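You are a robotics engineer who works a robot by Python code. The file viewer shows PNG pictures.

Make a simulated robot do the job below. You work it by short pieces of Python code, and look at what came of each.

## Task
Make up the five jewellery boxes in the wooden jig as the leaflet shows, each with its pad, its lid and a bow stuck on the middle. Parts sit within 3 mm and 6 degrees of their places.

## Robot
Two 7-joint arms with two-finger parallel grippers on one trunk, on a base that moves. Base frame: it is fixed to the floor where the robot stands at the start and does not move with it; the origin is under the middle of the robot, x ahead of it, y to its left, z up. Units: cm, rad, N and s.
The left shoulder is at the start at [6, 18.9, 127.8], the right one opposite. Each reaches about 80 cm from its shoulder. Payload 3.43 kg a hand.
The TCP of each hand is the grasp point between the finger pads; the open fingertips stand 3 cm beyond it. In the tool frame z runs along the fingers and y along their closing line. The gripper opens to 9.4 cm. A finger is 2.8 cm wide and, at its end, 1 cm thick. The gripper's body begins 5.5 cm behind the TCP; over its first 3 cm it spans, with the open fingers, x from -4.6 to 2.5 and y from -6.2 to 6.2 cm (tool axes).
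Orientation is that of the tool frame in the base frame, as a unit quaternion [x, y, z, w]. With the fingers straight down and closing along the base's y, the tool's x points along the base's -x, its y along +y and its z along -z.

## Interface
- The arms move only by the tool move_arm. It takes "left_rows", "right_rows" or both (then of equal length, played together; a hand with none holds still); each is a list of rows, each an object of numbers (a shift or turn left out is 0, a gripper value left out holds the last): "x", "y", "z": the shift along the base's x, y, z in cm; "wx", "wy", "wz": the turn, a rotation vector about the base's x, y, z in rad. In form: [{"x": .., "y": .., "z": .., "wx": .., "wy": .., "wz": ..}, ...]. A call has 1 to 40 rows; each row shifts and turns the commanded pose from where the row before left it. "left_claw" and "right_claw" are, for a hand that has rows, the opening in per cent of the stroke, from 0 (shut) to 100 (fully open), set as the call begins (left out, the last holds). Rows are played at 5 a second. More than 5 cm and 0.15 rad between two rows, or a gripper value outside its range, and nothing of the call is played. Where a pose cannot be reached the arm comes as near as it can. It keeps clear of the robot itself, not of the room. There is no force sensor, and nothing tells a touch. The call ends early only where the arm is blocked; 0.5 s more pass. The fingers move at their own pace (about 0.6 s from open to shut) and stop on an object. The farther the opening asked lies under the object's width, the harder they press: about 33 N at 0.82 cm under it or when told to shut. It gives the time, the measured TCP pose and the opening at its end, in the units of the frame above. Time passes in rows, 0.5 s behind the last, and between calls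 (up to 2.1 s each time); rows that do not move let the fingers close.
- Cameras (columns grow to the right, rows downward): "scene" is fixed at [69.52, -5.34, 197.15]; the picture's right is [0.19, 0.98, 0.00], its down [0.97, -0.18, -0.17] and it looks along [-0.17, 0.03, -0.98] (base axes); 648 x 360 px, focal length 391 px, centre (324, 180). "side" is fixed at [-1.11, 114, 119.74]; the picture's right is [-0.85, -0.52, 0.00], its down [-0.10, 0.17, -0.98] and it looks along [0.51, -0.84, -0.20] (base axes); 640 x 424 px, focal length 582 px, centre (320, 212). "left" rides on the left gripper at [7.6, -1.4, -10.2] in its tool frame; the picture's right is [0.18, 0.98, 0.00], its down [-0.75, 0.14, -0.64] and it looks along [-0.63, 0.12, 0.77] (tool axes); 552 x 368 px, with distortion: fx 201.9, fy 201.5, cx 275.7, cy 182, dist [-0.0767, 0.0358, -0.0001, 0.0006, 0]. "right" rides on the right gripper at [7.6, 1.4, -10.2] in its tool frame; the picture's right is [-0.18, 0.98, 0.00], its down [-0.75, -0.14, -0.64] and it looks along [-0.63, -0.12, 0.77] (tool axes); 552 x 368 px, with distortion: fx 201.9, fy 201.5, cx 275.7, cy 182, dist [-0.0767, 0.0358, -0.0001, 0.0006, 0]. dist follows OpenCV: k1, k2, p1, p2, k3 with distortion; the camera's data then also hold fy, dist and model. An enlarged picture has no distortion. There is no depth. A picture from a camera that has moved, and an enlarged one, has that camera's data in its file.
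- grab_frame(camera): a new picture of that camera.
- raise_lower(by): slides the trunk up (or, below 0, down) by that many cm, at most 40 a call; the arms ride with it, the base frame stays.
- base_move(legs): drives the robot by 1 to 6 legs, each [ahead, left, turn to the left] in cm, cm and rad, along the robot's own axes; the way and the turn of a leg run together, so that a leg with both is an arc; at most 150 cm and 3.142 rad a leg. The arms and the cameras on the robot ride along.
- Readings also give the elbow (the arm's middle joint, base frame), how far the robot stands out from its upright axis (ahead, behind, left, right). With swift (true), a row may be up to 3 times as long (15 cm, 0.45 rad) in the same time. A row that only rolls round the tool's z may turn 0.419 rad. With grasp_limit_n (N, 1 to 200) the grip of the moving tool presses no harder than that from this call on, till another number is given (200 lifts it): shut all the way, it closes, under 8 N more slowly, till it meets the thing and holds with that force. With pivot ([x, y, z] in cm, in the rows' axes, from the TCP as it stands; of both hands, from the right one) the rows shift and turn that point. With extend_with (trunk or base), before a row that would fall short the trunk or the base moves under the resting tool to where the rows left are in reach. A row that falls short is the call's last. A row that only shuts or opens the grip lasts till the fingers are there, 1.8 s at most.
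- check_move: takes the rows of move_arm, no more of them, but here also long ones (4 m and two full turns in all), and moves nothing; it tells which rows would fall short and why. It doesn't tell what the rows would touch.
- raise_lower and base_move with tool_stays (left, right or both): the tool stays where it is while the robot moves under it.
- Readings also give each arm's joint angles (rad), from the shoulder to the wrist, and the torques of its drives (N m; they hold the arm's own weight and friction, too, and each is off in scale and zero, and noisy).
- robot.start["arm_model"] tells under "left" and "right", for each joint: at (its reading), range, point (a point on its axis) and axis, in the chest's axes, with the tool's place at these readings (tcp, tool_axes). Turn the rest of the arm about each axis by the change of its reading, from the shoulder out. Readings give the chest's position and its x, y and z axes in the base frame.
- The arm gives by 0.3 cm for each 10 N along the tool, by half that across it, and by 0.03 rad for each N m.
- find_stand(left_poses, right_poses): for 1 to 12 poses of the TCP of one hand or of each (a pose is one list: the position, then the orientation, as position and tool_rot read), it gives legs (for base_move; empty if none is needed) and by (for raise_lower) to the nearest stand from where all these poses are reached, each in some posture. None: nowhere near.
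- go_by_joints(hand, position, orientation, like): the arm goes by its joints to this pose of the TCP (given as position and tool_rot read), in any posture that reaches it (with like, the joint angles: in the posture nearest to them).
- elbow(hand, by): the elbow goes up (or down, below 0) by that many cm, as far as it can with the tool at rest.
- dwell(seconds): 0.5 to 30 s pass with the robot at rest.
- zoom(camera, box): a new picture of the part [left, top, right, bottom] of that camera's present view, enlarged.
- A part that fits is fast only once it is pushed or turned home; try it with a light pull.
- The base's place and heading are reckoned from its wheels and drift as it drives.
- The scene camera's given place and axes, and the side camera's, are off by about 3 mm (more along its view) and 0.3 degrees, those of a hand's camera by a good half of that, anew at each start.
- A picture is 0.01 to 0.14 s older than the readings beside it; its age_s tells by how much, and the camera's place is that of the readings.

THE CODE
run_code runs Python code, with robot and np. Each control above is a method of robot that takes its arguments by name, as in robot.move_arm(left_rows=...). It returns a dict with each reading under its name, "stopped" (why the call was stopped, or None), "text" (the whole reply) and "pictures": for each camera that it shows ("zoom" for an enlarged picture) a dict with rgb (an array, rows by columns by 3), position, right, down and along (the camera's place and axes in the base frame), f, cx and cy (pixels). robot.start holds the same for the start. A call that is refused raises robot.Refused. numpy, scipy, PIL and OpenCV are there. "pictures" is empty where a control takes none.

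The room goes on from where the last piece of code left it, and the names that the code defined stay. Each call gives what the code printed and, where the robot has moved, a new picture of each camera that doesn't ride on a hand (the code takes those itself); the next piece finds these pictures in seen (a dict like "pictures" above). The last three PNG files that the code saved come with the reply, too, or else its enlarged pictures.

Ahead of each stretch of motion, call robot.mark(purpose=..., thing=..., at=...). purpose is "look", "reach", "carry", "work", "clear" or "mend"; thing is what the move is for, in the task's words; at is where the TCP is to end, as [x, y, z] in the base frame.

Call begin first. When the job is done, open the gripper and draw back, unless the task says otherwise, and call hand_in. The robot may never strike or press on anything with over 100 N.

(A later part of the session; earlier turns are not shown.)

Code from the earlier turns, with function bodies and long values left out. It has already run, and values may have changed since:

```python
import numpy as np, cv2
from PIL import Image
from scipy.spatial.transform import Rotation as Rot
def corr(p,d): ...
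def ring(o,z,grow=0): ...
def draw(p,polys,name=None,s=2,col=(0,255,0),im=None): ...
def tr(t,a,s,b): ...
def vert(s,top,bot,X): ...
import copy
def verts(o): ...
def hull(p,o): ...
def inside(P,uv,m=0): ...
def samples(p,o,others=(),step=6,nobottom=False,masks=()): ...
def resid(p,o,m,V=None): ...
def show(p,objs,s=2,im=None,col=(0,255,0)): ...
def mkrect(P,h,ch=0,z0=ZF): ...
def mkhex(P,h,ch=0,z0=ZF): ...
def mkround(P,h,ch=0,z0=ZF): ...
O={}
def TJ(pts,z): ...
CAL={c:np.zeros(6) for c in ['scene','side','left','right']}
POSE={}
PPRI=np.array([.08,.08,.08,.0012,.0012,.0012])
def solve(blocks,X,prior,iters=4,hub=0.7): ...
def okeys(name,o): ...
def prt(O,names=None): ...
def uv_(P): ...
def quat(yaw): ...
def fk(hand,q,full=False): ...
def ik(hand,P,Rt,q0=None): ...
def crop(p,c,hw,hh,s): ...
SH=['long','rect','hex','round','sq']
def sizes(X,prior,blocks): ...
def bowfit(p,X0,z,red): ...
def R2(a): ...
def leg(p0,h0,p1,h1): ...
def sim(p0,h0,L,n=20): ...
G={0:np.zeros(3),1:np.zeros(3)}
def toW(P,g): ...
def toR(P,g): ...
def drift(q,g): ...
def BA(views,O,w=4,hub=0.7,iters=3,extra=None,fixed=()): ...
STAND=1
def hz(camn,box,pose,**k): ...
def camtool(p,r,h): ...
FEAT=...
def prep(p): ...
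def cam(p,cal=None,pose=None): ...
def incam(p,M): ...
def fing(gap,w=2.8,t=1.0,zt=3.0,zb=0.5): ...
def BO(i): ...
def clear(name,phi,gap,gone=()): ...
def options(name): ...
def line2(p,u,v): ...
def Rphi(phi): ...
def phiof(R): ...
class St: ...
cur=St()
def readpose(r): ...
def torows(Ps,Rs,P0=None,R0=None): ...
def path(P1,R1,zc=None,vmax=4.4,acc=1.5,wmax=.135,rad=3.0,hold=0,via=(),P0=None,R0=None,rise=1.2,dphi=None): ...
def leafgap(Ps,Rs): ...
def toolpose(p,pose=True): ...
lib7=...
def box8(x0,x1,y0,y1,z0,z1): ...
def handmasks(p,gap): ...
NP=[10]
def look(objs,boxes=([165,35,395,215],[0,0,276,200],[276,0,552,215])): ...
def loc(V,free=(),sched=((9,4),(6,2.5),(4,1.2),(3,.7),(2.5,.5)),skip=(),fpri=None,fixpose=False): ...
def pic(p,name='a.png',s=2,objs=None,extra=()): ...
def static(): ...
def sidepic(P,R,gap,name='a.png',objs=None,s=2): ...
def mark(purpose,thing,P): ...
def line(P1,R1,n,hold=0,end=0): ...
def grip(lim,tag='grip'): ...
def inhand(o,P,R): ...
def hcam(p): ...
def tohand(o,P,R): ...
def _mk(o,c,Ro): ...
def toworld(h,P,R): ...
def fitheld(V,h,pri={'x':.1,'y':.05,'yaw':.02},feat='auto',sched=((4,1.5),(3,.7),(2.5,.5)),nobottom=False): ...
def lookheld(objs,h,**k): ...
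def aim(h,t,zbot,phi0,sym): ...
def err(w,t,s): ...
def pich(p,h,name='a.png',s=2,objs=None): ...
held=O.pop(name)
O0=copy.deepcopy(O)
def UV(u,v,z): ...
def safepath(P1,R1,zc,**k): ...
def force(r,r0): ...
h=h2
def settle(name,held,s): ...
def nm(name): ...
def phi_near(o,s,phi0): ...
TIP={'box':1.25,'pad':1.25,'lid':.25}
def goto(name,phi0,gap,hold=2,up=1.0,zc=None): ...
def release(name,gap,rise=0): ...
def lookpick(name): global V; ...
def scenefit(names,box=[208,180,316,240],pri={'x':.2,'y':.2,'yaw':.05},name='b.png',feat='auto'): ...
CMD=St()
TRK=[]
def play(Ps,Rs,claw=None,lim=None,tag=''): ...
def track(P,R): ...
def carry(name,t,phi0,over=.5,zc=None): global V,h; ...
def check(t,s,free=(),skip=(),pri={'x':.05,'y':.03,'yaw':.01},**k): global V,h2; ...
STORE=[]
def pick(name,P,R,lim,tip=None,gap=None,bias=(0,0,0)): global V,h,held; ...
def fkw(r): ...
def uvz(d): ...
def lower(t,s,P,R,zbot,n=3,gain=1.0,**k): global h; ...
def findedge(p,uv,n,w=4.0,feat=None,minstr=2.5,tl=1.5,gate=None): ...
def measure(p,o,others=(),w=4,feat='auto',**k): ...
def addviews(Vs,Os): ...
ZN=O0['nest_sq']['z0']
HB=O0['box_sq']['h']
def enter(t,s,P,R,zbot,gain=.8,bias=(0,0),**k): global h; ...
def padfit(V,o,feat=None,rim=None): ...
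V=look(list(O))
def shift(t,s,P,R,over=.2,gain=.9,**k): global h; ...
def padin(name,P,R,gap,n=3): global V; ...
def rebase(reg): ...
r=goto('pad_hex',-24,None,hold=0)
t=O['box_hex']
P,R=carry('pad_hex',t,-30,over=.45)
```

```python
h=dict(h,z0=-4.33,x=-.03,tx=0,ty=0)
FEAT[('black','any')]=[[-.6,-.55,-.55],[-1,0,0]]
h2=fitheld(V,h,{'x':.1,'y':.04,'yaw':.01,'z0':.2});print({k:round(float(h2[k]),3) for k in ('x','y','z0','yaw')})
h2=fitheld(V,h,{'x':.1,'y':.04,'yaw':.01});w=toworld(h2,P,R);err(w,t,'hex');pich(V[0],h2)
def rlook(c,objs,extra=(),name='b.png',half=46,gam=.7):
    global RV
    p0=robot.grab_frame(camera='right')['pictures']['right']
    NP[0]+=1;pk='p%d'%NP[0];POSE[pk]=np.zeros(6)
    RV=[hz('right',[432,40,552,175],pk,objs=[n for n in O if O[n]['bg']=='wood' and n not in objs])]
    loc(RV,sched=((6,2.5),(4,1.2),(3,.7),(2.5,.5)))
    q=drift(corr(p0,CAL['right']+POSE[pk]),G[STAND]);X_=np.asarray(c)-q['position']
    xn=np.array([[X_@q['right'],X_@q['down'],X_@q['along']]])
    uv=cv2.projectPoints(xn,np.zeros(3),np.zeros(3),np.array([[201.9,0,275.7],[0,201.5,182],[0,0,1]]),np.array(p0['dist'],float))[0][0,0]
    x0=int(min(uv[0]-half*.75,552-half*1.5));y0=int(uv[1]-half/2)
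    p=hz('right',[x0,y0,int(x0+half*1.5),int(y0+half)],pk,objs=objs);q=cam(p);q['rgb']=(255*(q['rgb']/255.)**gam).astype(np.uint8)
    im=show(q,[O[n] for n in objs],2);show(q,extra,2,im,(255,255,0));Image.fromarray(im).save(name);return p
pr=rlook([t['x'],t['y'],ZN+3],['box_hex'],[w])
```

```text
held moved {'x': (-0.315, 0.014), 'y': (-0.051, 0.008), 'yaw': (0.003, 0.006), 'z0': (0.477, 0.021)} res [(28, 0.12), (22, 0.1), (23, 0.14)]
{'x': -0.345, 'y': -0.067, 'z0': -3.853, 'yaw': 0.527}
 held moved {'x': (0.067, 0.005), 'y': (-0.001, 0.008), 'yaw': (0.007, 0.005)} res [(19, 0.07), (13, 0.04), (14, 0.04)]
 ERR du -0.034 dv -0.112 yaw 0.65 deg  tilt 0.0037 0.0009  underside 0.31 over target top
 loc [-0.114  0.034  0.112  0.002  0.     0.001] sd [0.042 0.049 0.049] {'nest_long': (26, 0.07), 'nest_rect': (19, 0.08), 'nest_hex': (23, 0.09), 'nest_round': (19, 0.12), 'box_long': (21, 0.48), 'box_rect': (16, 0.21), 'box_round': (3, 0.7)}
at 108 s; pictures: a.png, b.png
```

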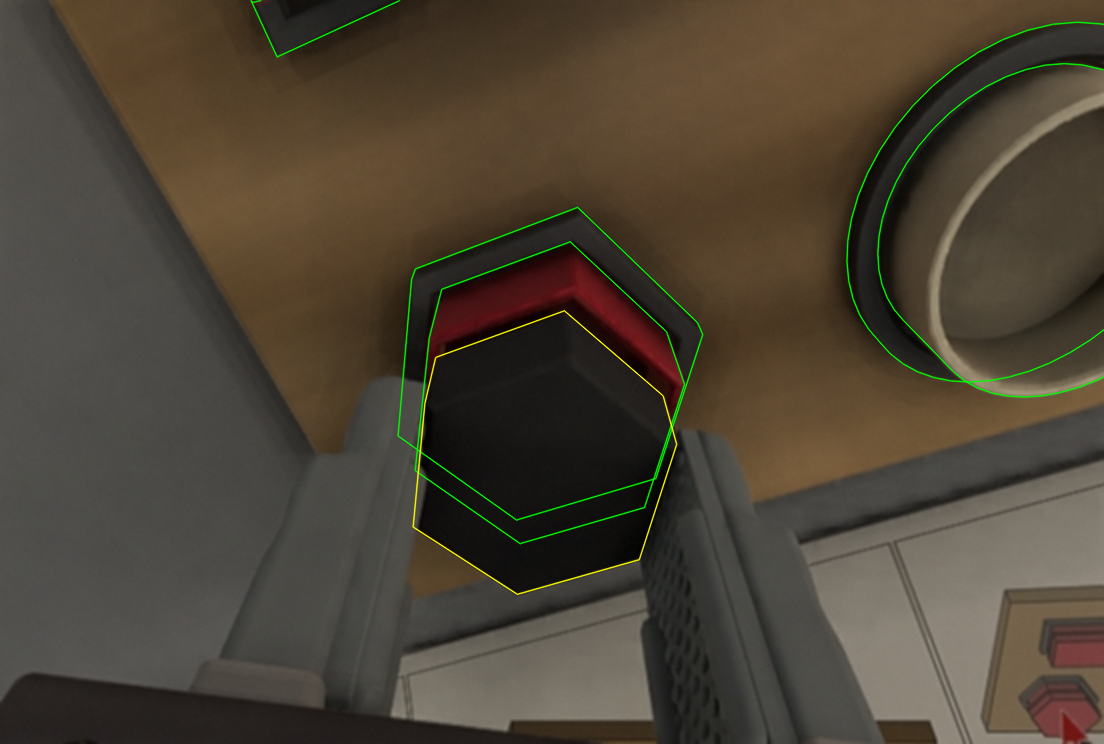

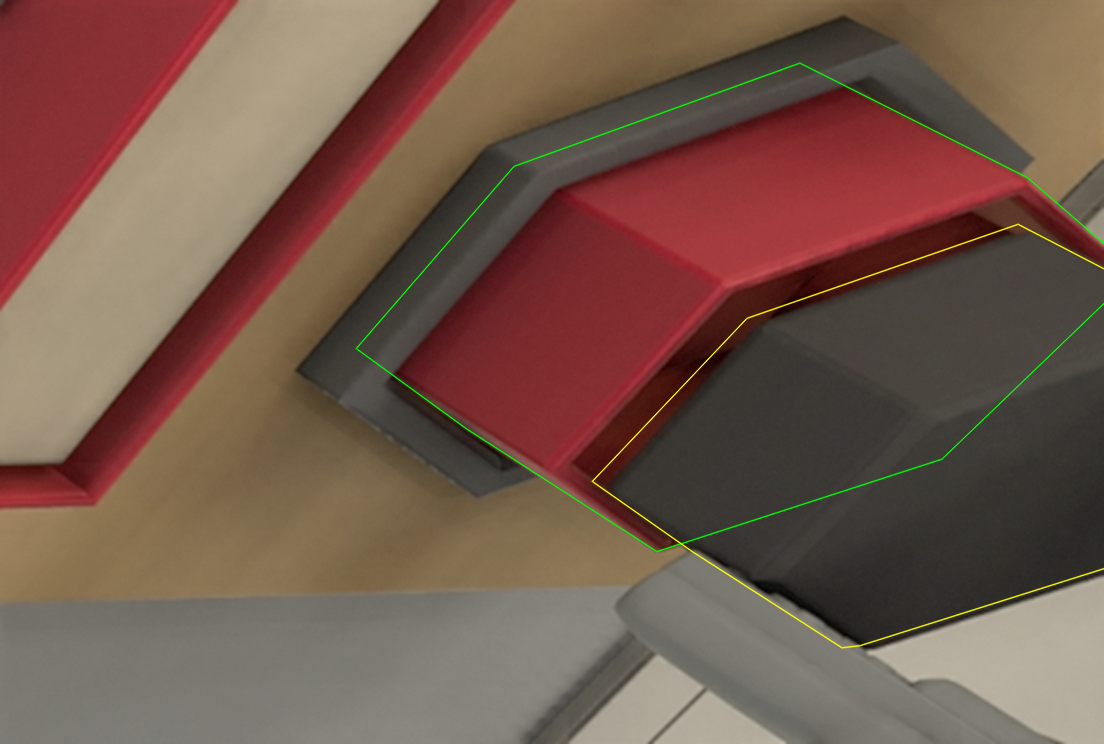

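```python
def fit2(w,views,pri={'x':.2,'y':.2,'z0':.3,'yaw':.01},feat='auto',nobottom=False,sched=((12,5),(6,2),(4,1),(3,.6))):
    w=dict(w,bg='any');X={k:float(w.get(k,0)) for k in pri if not(k=='yaw' and w['shape']=='round')};X0=dict(X)
    for ww,hub in sched:
        blocks=[];ms=[]
        for p in views:
            q=cam(p);q['masks']=p.get('hmasks',p.get('masks',[]));m=measure(q,w,w=ww if p['cam']=='right' else min(ww,5),feat=feat,nobottom=nobottom)
            if m is None: continue
            ms.append((p,m));blocks.append((list(X),lambda X,q=q,m=m:resid(q,dict(w,**X),m),min(1,14/len(m[0]))/.5**2))
        sd,rs=solve(blocks,X,{k:(X0[k],pri[k]) for k in X},2,hub);w.update(X)
    print(' fit2',{k:(round(float(X[k]-X0[k]),3),round(float(sd[k]),3)) for k in X},[(len(r),round(float(np.median(np.abs(r))),2)) for r in rs])
    return w,ms
pr['hmasks']=[[(300,300),(345,270),(440,335),(440,368),(380,368)]]
w2,ms=fit2(w,[V[0],pr],feat=[[-.6,-.55,-.55],[-1,.5,.5]]);err(w2,t,'hex');print({k:round(float(v),3) for k,v in tohand(w2,P,R).items() if k in('x','y','z0')})
p2=hz('right',[478,100,552,160],pr['pose']);q=cam(p2);q['rgb']=(255*(q['rgb']/255.)**.7).astype(np.uint8)
im=show(q,[w2,t],2);draw(q,[R.apply(F)+P for F in fing(4.35)],'b.png',2,(255,255,0),im)
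q=cam(V[0]);q['rgb']=(255*(q['rgb']/255.)**.55).astype(np.uint8);im=show(q,[w2],4)
draw(q,[ring(w2,w2['z0']+w2['h'],-.12)],None,4,(255,255,0),im)
for u in ms[0][1][4]: cv2.circle(im,(int(u[0]*4),int(u[1]*4)),2,(255,0,0),-1)
Image.fromarray(im[450:1300,650:1550]).save('a.png')
```

```text
fit2 {'x': (-0.106, 0.014), 'y': (0.079, 0.011), 'z0': (0.184, 0.013), 'yaw': (-0.002, 0.006)} [(27, 0.27), (50, 0.79)]
 ERR du -0.153 dv -0.054 yaw 0.54 deg  tilt 0.0037 0.0009  underside 0.49 over target top
{'x': -0.095, 'y': -0.027, 'z0': -4.147}
at 108 s; pictures: b.png, a.png
```

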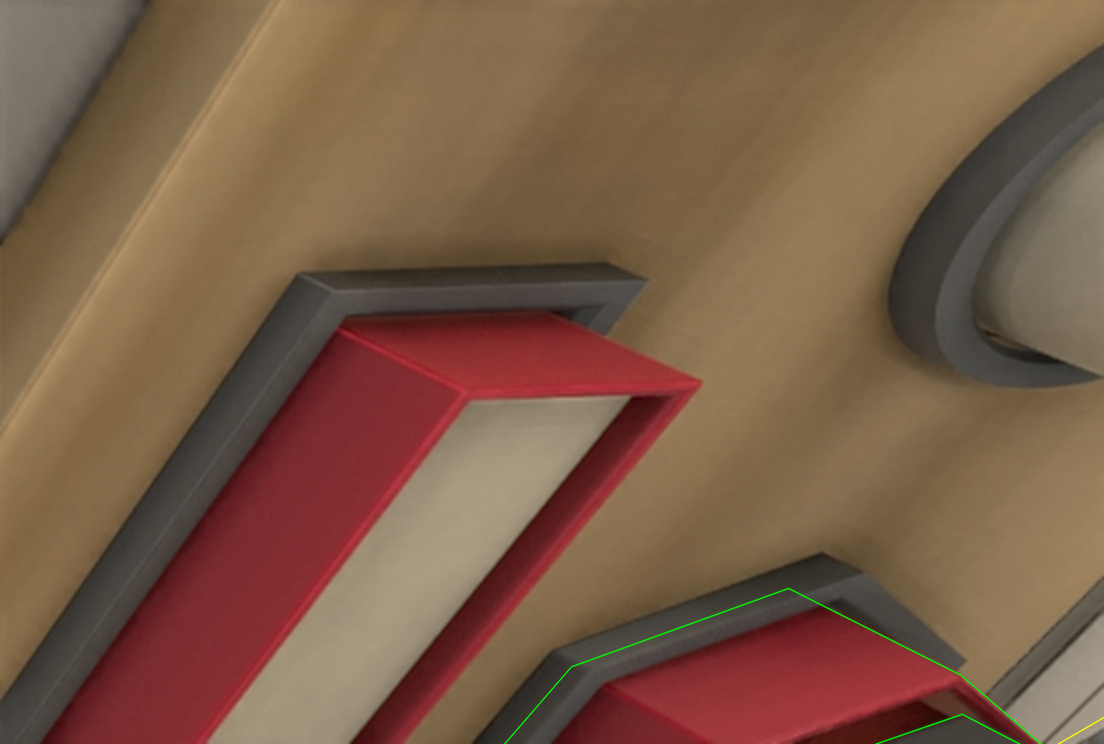

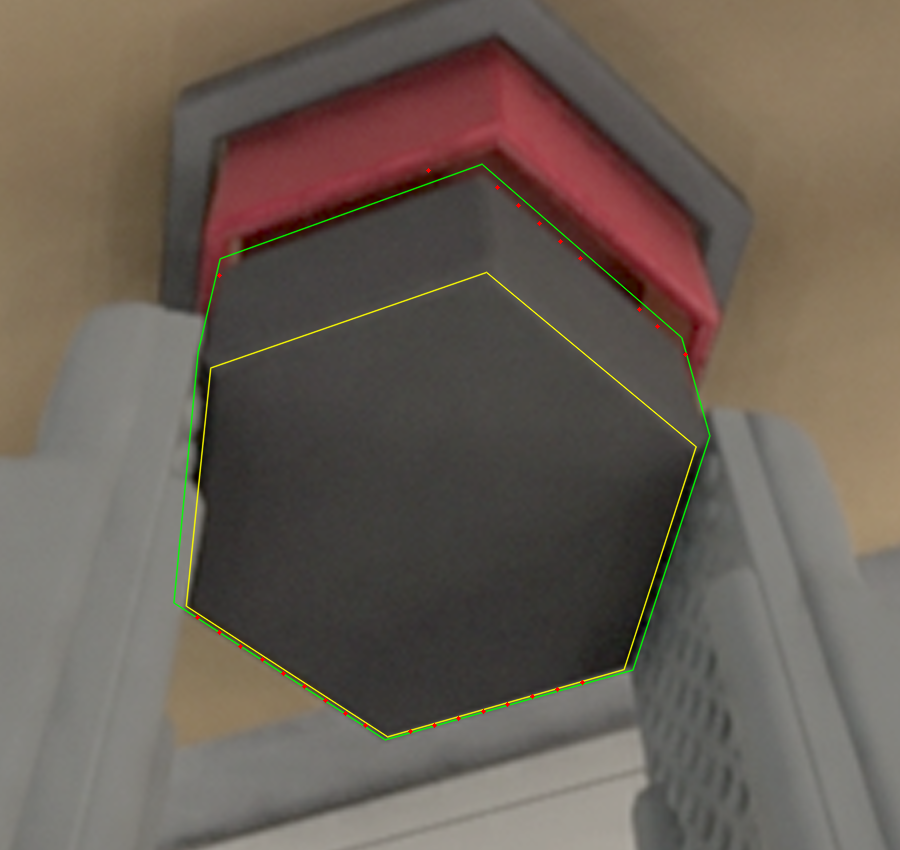

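```python
pr['objs']=['nest_hex','box_hex','box_long'];uvp,hh=hull(cam(pr),w);pr['masks']=[uvp[hh],pr['hmasks'][0]]
loc(RV+[pr],sched=((8,3),(5,1.5),(3,.7),(2.5,.5)))
w2,ms=fit2(w,[V[0],pr],feat=[[-.6,-.55,-.55],[-1.2,1.0,.2]],sched=((8,4),(6,2),(4,1),(3,.6)));err(w2,t,'hex');print({k:round(float(v),3) for k,v in tohand(w2,P,R).items() if k in('x','y','z0')})
q=cam(pr);q['rgb']=(255*(q['rgb']/255.)**.7).astype(np.uint8)
im=show(q,[w2,t,O['nest_hex']],2);draw(q,[R.apply(F)+P for F in fing(4.35)],None,2,(255,255,0),im)
for u in ms[1][1][4]: cv2.circle(im,(int(u[0]*2),int(u[1]*2)),2,(255,0,0),-1)
Image.fromarray(im).save('b.png')
q=cam(V[0]);q['rgb']=(255*(q['rgb']/255.)**.55).astype(np.uint8);im=show(q,[w2],4)
draw(q,[ring(w2,w2['z0']+w2['h'],-.12)],None,4,(255,255,0),im)
for u in ms[0][1][4]: cv2.circle(im,(int(u[0]*4),int(u[1]*4)),2,(255,0,0),-1)
Image.fromarray(im[450:1300,650:1550]).save('a.png')
```

```text
loc [-0.165  0.048  0.154  0.002  0.001  0.001] sd [0.032 0.041 0.032] {'nest_long': (26, 0.05), 'nest_rect': (19, 0.13), 'nest_hex': (84, 0.29), 'nest_round': (19, 0.06), 'box_long': (35, 0.55), 'box_rect': (16, 0.23), 'box_round': (3, 0.58), 'box_hex': (29, 0.11)}
 fit2 {'x': (-0.052, 0.014), 'y': (0.046, 0.01), 'z0': (0.146, 0.011), 'yaw': (-0.002, 0.006)} [(30, 0.71), (50, 0.58)]
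 ERR du -0.094 dv -0.077 yaw 0.54 deg  tilt 0.0037 0.0009  underside 0.46 over target top
{'x': -0.033, 'y': -0.017, 'z0': -4.184}
at 108 s; pictures: b.png, a.png
```

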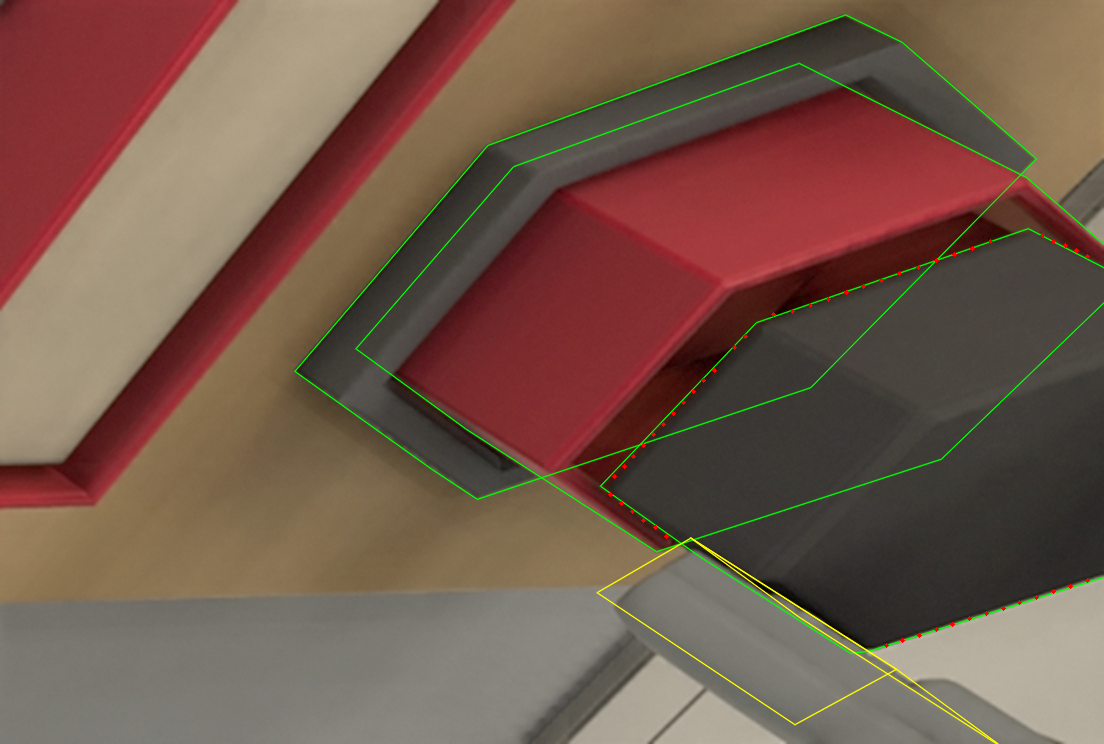

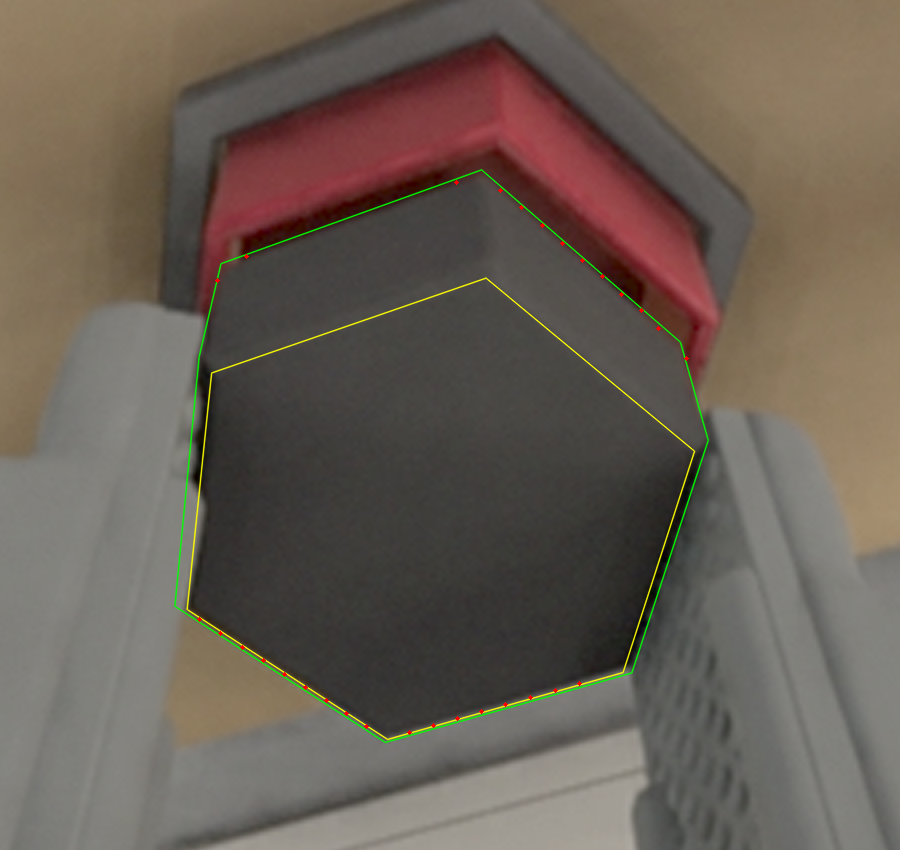

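```python
h=h2=tohand(w2,P,R);rfree=cur.r
P,R,F=enter(t,'hex',P,R,ZN+HB-.35,gain=.9,pri={'x':.02,'y':.02,'yaw':.005},nobottom=True)
pr=rlook([t['x'],t['y'],ZN+3],['box_hex'],[toworld(h,P,R)])
```

```text
enter t=109.3 rows 3 read-aim [0.16 0.15 0.05] rot [-0.     0.002 -0.006] gap 4.35 trunk 120.1  
 dtau [ 0.47 -0.24 -0.06 -0.12  0.05  0.04 -0.03] push u,v,z [0.6 0.5 0.5]
 loc [-0.097 -0.112 -0.091 -0.     0.002 -0.   ] sd [0.012 0.014 0.01 ] {'nest_long': (20, 0.12), 'nest_hex': (78, 0.1), 'nest_round': (52, 0.09), 'box_hex': (10, 0.38), 'box_round': (49, 0.25), 'box_long': (8, 0.35), 'nest_sq': (18, 0.24), 'box_sq': (11, 0.24)}
 true-cmd u,v,z [ 0.109 -0.047 -0.063] [0.003 0.003 0.003]
 held moved {'x': (-0.043, 0.005), 'y': (-0.013, 0.007), 'yaw': (0.001, 0.004)} res [(19, 0.05), (15, 0.08), (14, 0.09)]
 ERR du 0.009 dv 0.074 yaw 0.08 deg  tilt 0.0049 0.0032  underside -0.31 over target top
 loc [-0.121  0.036  0.103  0.002  0.     0.001] sd [0.041 0.049 0.048] {'nest_long': (26, 0.08), 'nest_rect': (19, 0.05), 'nest_hex': (22, 0.07), 'nest_round': (19, 0.16), 'box_long': (21, 0.46), 'box_rect': (17, 0.23), 'box_round': (3, 0.56)}
at 109 s; pictures: scene, side, a.png, b.png
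```

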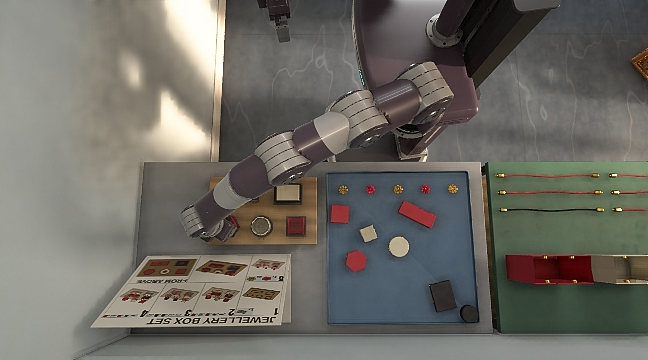

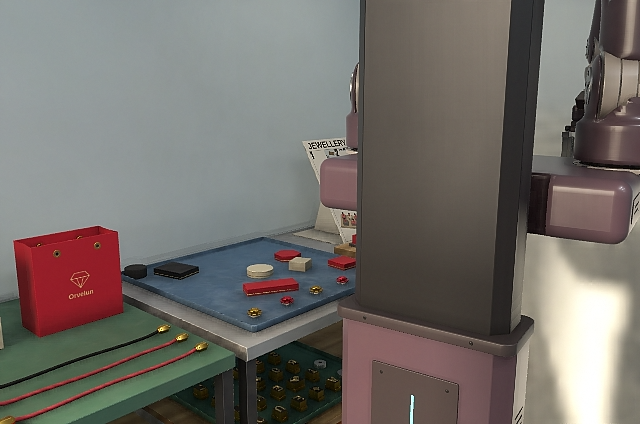

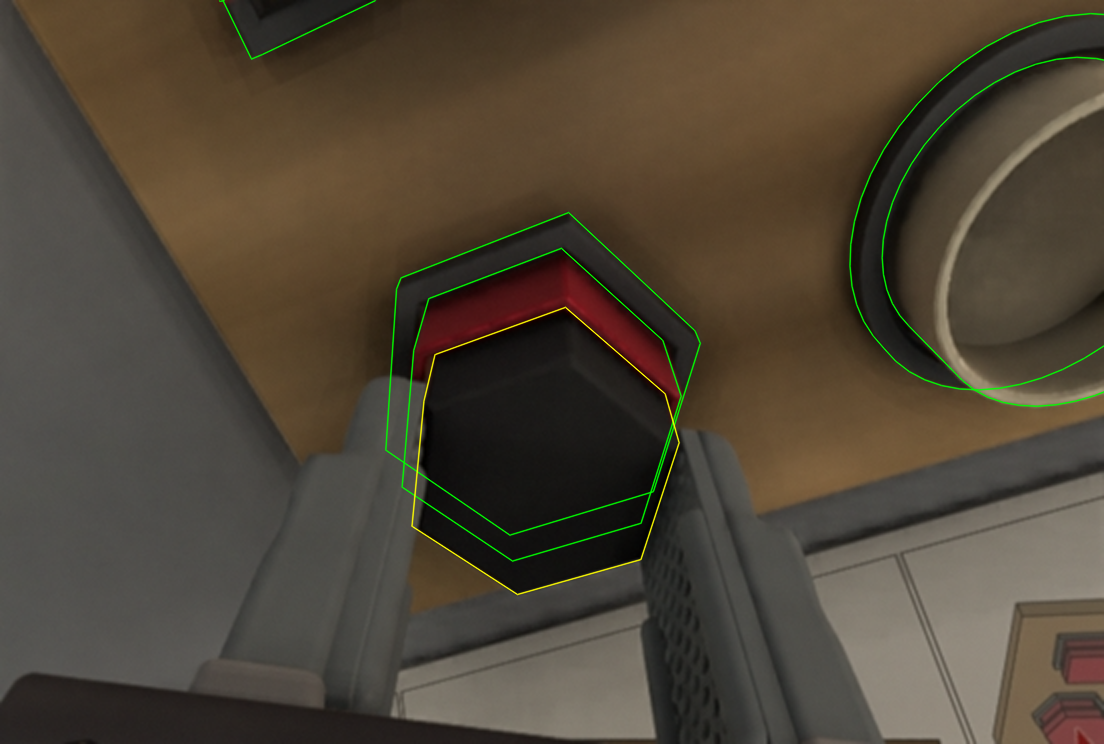

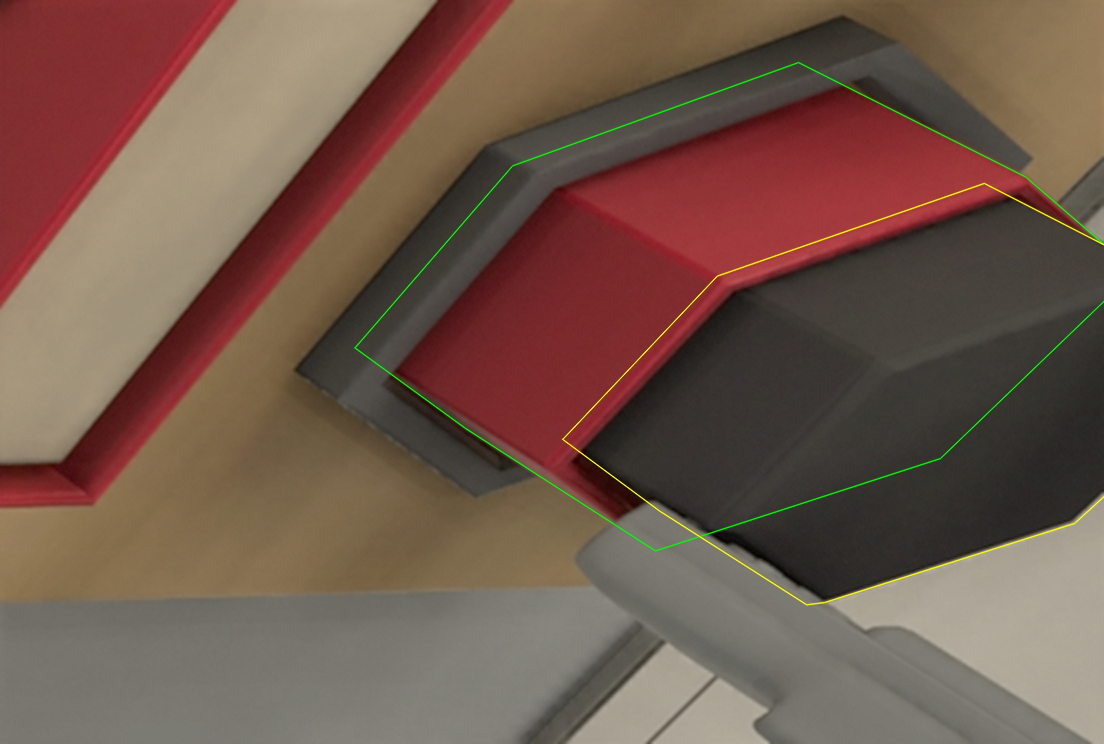

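```python
P,R=padin('pad_hex',P,R,5.6,n=2)
pr=rlook([t['x'],t['y'],ZN+2],['box_hex'],[dict(held,x=t['x'],y=t['y'],yaw=t['yaw'],z0=ZN+.22)])
```

```text
deeper t=110.1 rows 2 read-aim [ 0.06 -0.08 -0.15] rot [-0.002 -0.    -0.004] gap 4.35 trunk 120.1  
 dtau [-0.32 -0.04 -0.13 -0.22 -0.04  0.   -0.01] push u,v,z [-0.2 -0.7 -0.1]
open t=110.7 rows 1 read-aim [-0.03  0.04 -0.07] rot [-0.002 -0.    -0.004] gap 5.54 trunk 120.1  
 loc [-0.134 -0.061 -0.08   0.     0.001  0.   ] sd [0.012 0.013 0.009] {'nest_long': (21, 0.12), 'nest_hex': (77, 0.09), 'nest_round': (52, 0.13), 'box_hex': (108, 0.11), 'box_round': (50, 0.28), 'box_long': (8, 0.26), 'nest_sq': (18, 0.12), 'box_sq': (9, 0.25)}
 moved {('box_hex', 'x'): (np.float64(0.003), 0.007), ('box_hex', 'y'): (np.float64(0.017), 0.007), ('box_hex', 'yaw'): (np.float64(-0.005), 0.004)}
 true-cmd u,v,z [ 0.042 -0.072 -0.072] [0.003 0.002 0.003]
 loc [-0.116  0.044  0.112  0.002  0.     0.001] sd [0.042 0.049 0.049] {'nest_long': (26, 0.08), 'nest_rect': (19, 0.04), 'nest_hex': (22, 0.1), 'nest_round': (19, 0.16), 'box_long': (21, 0.47), 'box_rect': (16, 0.19), 'box_round': (3, 0.32)}
at 111 s; pictures: scene, side, a.png, b.png
```

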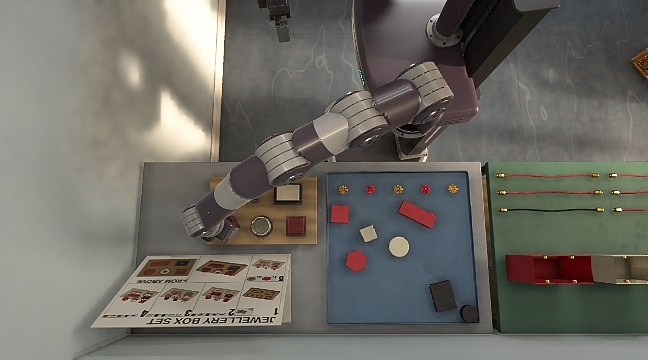

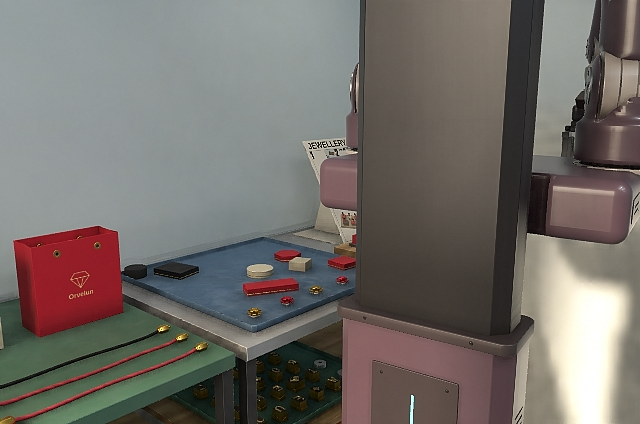

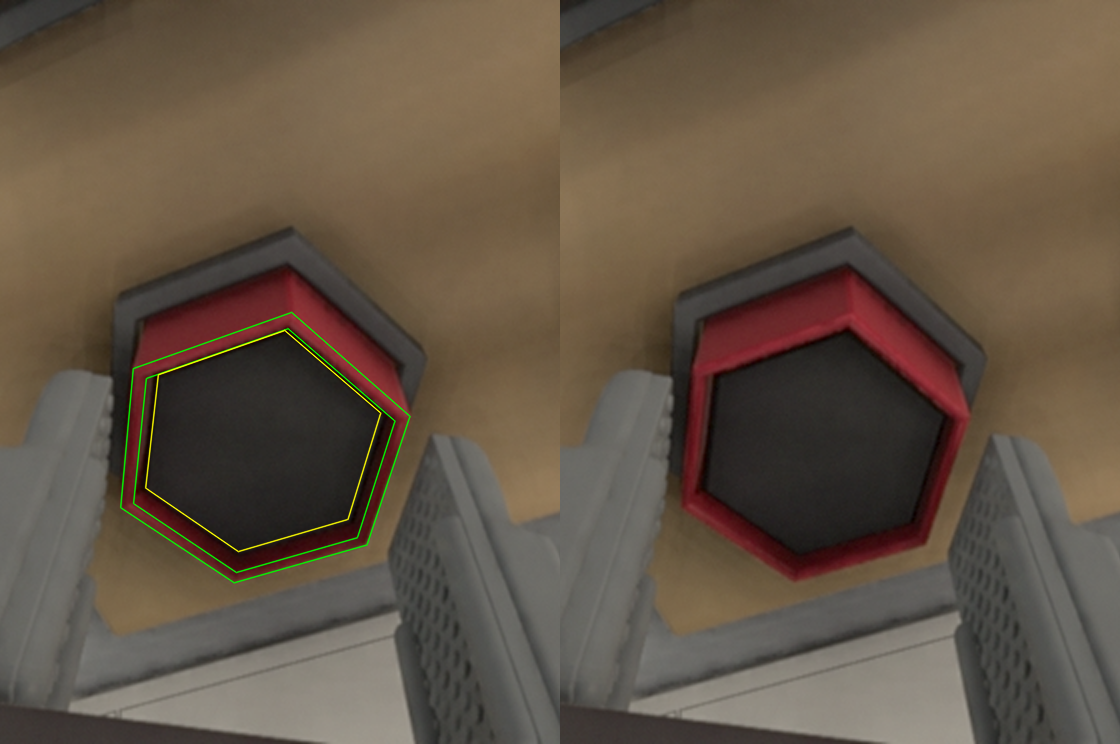

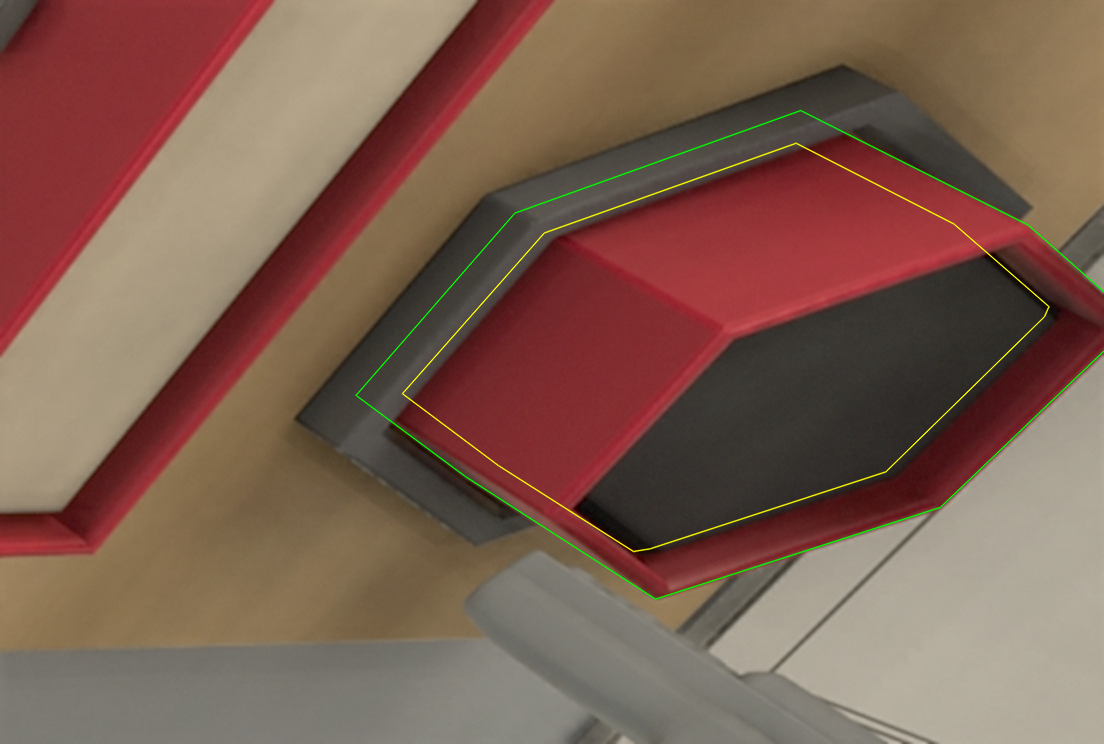

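```python
src=lib7[lib7.index('def loc('):lib7.index('def pic(')]
src=src.replace("prior={(pk,i):(0,PPRI[i]) for i in range(6)};blocks=[];info=[]","prior={(pk,i):(pm[i],ps_[i]) for i in range(6)};blocks=[];info=[]")
src=src.replace("    for w,hub in sched:\n","""    pm=np.zeros(6);ps_=PPRI.copy()
    if expect is not None:
        P_,R_=toolpose(V[0],False);q_=cam(V[0],pose=np.zeros(6));A_=np.stack([q_['right'],q_['down'],q_['along']])
        pm[:3]=.65*A_@(expect-P_);ps_[:3]=.055
    for w,hub in sched:
""",1).replace("fixpose=False)","fixpose=False,expect=None)")
src=src.replace("min(1,14/len(m[0]))/sg**2)","min(1,14/len(m[0]))/sg**2*(.06 if (o['col'],o['bg'])==('black','tray') else 1))")
exec(src)
def expected():
    d=np.mean([k[4]-k[2] for k in TRK[-5:] if k[0] not in('lower','press')],0);return CMD.P+d
def lookpick(name):
    global V
    V=look(list(O));P,R=loc(V,free=[name],fpri={'x':.03,'y':.03,'yaw':.01},expect=expected());print(' at-aim',P-cur.P,(R*cur.R.inv()).as_rotvec());pic(V[0]);return P,R
def pick(name,P,R,lim,tip=None,gap=None,bias=(0,0,0)):
    global V,h,held
    o=O[name];t,s=name.split('_');rebase('');cur.P=.5*(cur.P+P);STORE.append((V,copy.deepcopy(O),name))
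    ph=phi_near(o,s,phiof(cur.R))
    P1=np.array([o['x'],o['y'],o['z0']+(tip or TIP[t])+3])+bias
    play(*line(P1,Rphi(ph),3 if gap is None else 4),claw=gap,tag='down');r=grip(lim)
    V=look(list(O));P,R=loc(V,free=[name],expect=expected());track(P,R);pic(V[0],'c.png')
    h=tohand(o,P,R);print(' in hand',{k:round(float(h[k]),3) for k in ('x','y','z0','yaw','tx','ty')},'gap',r['left_finger_gap'])
    cur.P,cur.R=P,R;held=O.pop(name);return h
TRK[-4]=TRK[-4][:4]+(TRK[-4][4]+[0,0,.1],)+TRK[-4][5:];print([(k[0],np.round(uvz(k[4]-k[2]),2)) for k in TRK[-6:]])
print(clear('pad_round',15,5.55,[n for n in O if O[n]['bg']=='wood']))
rebase('');r=goto('pad_round',15,None,hold=0);P,R=lookpick('pad_round');track(P,R)
ps=scenefit(['box_'+s for s in SH]);print(r['left_joint torques'],r['left_joint angles'])
ps=sidepic(P,R,r['left_finger_gap'],'c.png',[O['pad_round']])
```

```text
[('open', array([ 0.13,  0.01, -0.11])), ('hover pad_hex', array([ 0.09, -0.07, -0.14])), ('grip', array([ 0.13, -0.  , -0.25])), ('carry pad_hex', array([ 0.04, -0.11, -0.1 ])), ('enter', array([ 0.11, -0.05, -0.06])), ('open', array([ 0.04, -0.07, -0.07]))]
[('rim', -0.67)]
 leaflet gap 3.3
hover pad_round t=115.4 rows 21 read-aim [ 0.2   0.17 -0.07] rot [-0.002  0.002 -0.008] gap 5.54 trunk 120.1  
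 loc [-0.211 -0.029  0.058 -0.     0.     0.   ] sd [0.026 0.026 0.041] {'lid_rect': (70, 0.22), 'pad_round': (82, 0.21)}
 moved {('pad_round', 'x'): (np.float64(-0.02), 0.021), ('pad_round', 'y'): (np.float64(-0.01), 0.022)}
 at-aim [ 0.065  0.19  -0.008] [-0.003  0.001 -0.003]
 true-cmd u,v,z [ 0.092  0.121 -0.087] [-0.004  0.001 -0.   ]
  box_long off nest u,v [-0.095 -0.028] yaw -0.06 res 0.04 n 26
  box_rect off nest u,v [-0.037  0.06 ] yaw -0.10 res 0.08 n 28
  box_hex off nest u,v [-0.026  0.021] yaw -0.43 res 0.06 n 26
  box_round off nest u,v [0.013 0.019] yaw 0.00 res 0.11 n 26
  box_sq off nest u,v [-0.009  0.039] yaw 0.03 res 0.03 n 28
[-1.61, -16.21, -8.01, -3.3, -0.1, -0.08, 0.27] [1.815, 1.333, 0.08, 0.902, 0.002, 0.826, -0.14]
at 115 s; pictures: scene, side, a.png, b.png, c.png
```

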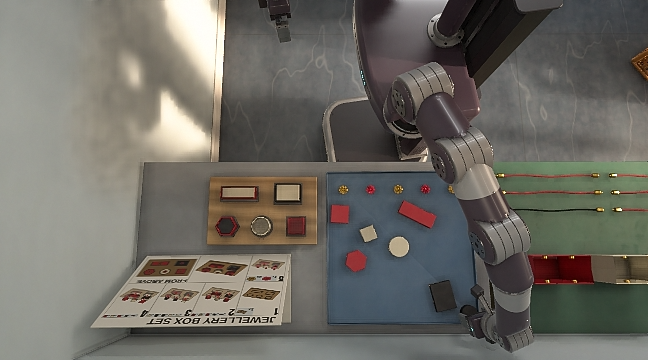

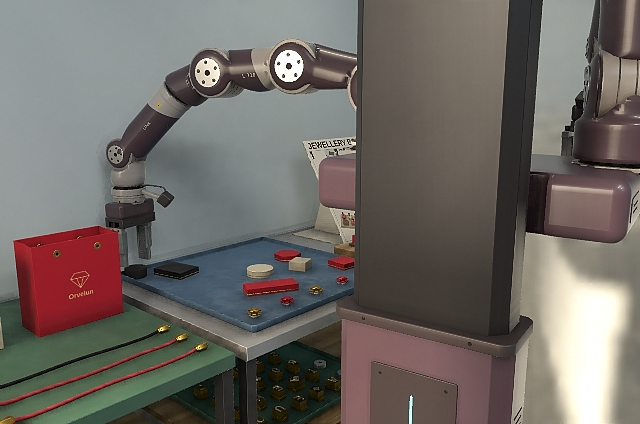

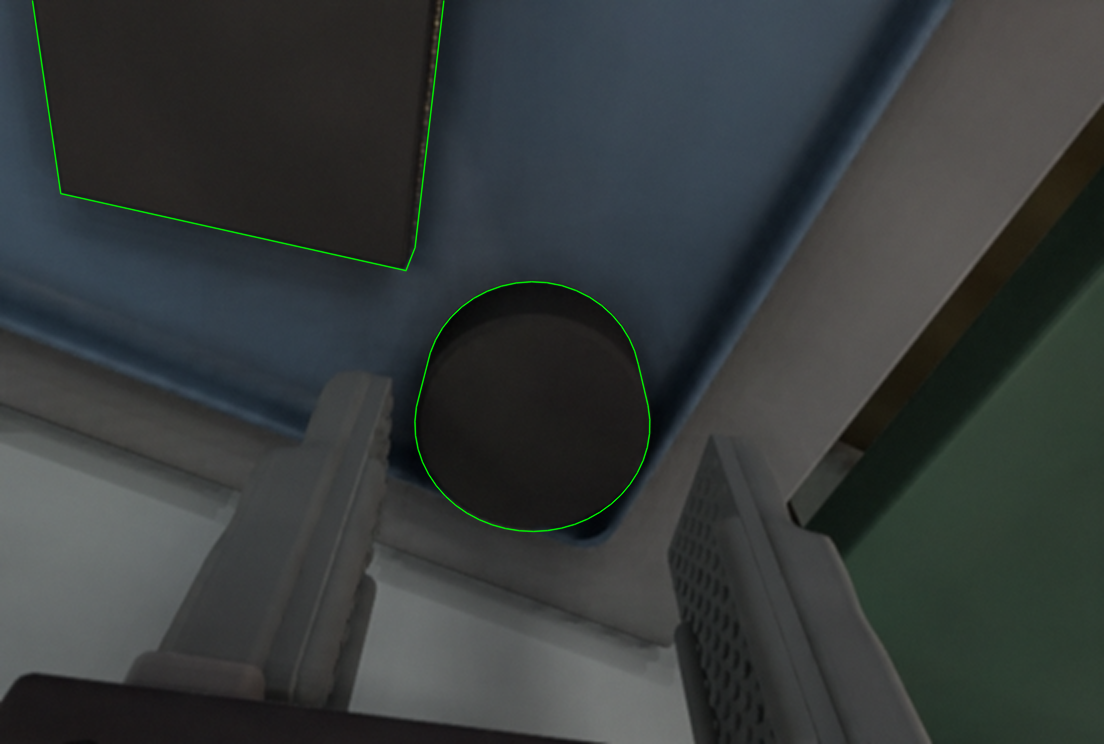

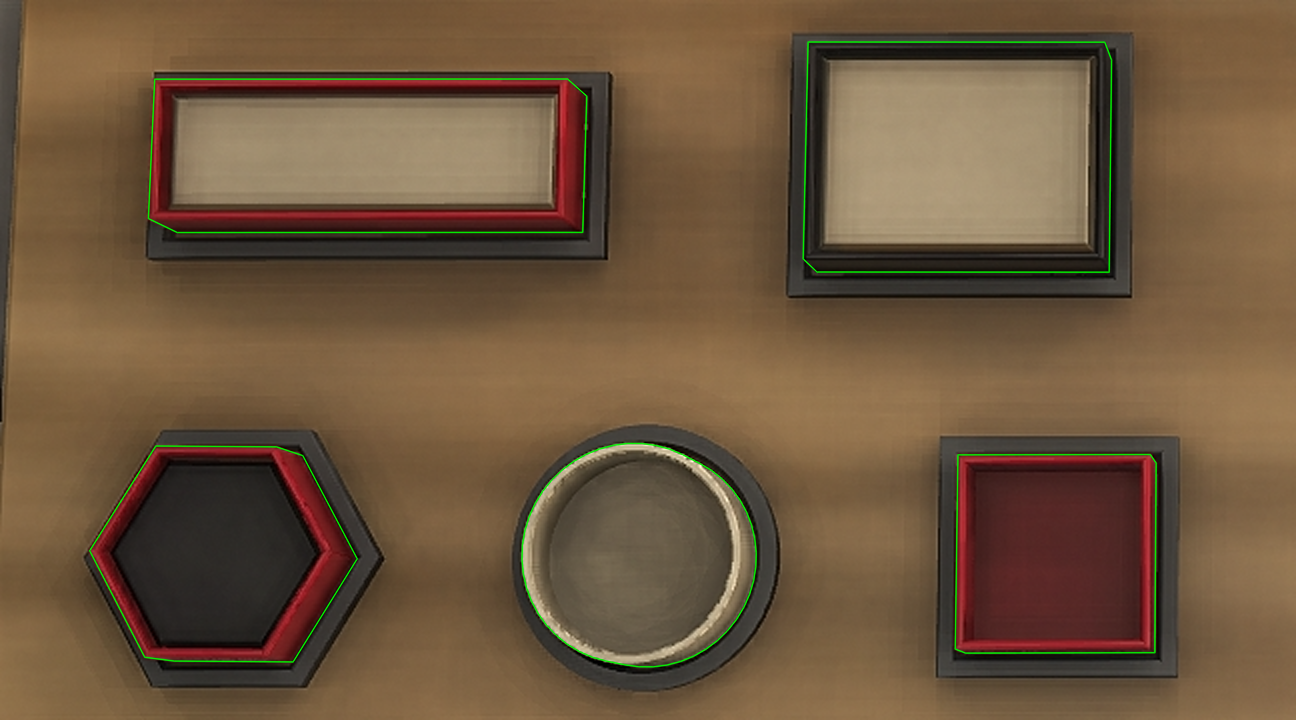

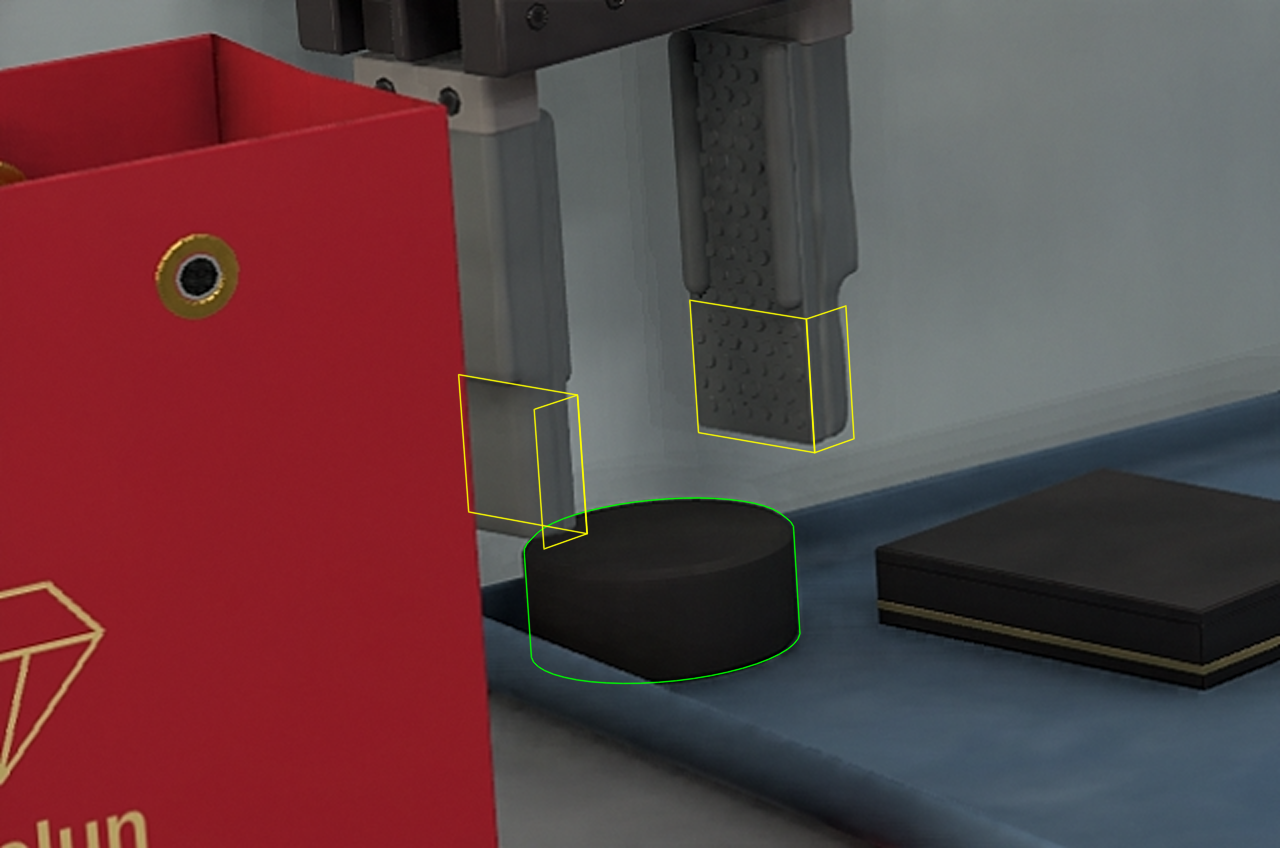

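```python
rebase('');dlt=P-cur.P
pick('pad_round',P,R,10,tip=1.3,bias=-.5*dlt*[1,1,0])
ps=sidepic(cur.P,cur.R,cur.r['left_finger_gap'],'b.png',[held])
h=dict(h,tx=0,ty=0)
rebase('jig');cur.P=CMD.P+UV(.07,-.07,-.08);t=O['box_round'];P,R=carry('pad_round',t,0,over=.45)
```

```text
down t=117.1 rows 3 read-aim [ 0.11 -0.12  0.01] rot [-0.002 -0.    -0.007] gap 5.54 trunk 120.1  
grip t=118.6 rows 1 read-aim [ 0.16 -0.07 -0.01] rot [-0.002  0.004 -0.001] gap 4.58 trunk 120.1  
 loc [ 0.048 -0.077 -0.052  0.    -0.    -0.   ] sd [0.024 0.026 0.047] {'lid_rect': (62, 0.11), 'pad_round': (55, 0.11)}
 moved {('pad_round', 'x'): (np.float64(0.06), 0.025), ('pad_round', 'y'): (np.float64(-0.207), 0.032)}
 true-cmd u,v,z [ 0.138 -0.081 -0.096] [-0.003  0.002  0.003]
 in hand {'x': 0.057, 'y': 0.003, 'z0': -4.285, 'yaw': -0.072, 'tx': 0.002, 'ty': -0.001} gap 4.58
 leaflet gap 3.2
carry pad_round t=123.1 rows 20 read-aim [ 0.09  0.06 -0.04] rot [-0.    -0.004 -0.   ] gap 4.58 trunk 120.2  
 loc [-0.148 -0.166  0.008  0.002  0.001  0.   ] sd [0.007 0.011 0.006] {'nest_rect': (34, 0.1), 'nest_sq': (52, 0.1), 'nest_hex': (73, 0.09), 'nest_round': (59, 0.1), 'box_rect': (18, 0.41), 'box_hex': (49, 0.16), 'box_sq': (50, 0.3), 'box_round': (11, 0.47), 'nest_long': (19, 0.17), 'lid_sq': (44, 0.57), 'pad_sq': (29, 0.96), 'lid_round': (8, 0.42), 'lid_hex': (10, 0.5)}
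 true-cmd u,v,z [-0.059 -0.158 -0.136] [ 0.001 -0.004  0.005]
 held moved {'x': (-0.072, 0.006), 'y': (-0.026, 0.007)} res [(31, 0.42), (26, 0.3), (31, 0.25)]
 ERR du -0.187 dv -0.106 yaw 0.00 deg  tilt 0.0014 -0.0046  underside 0.39 over target top
at 123 s; pictures: scene, side, c.png, b.png, a.png
```

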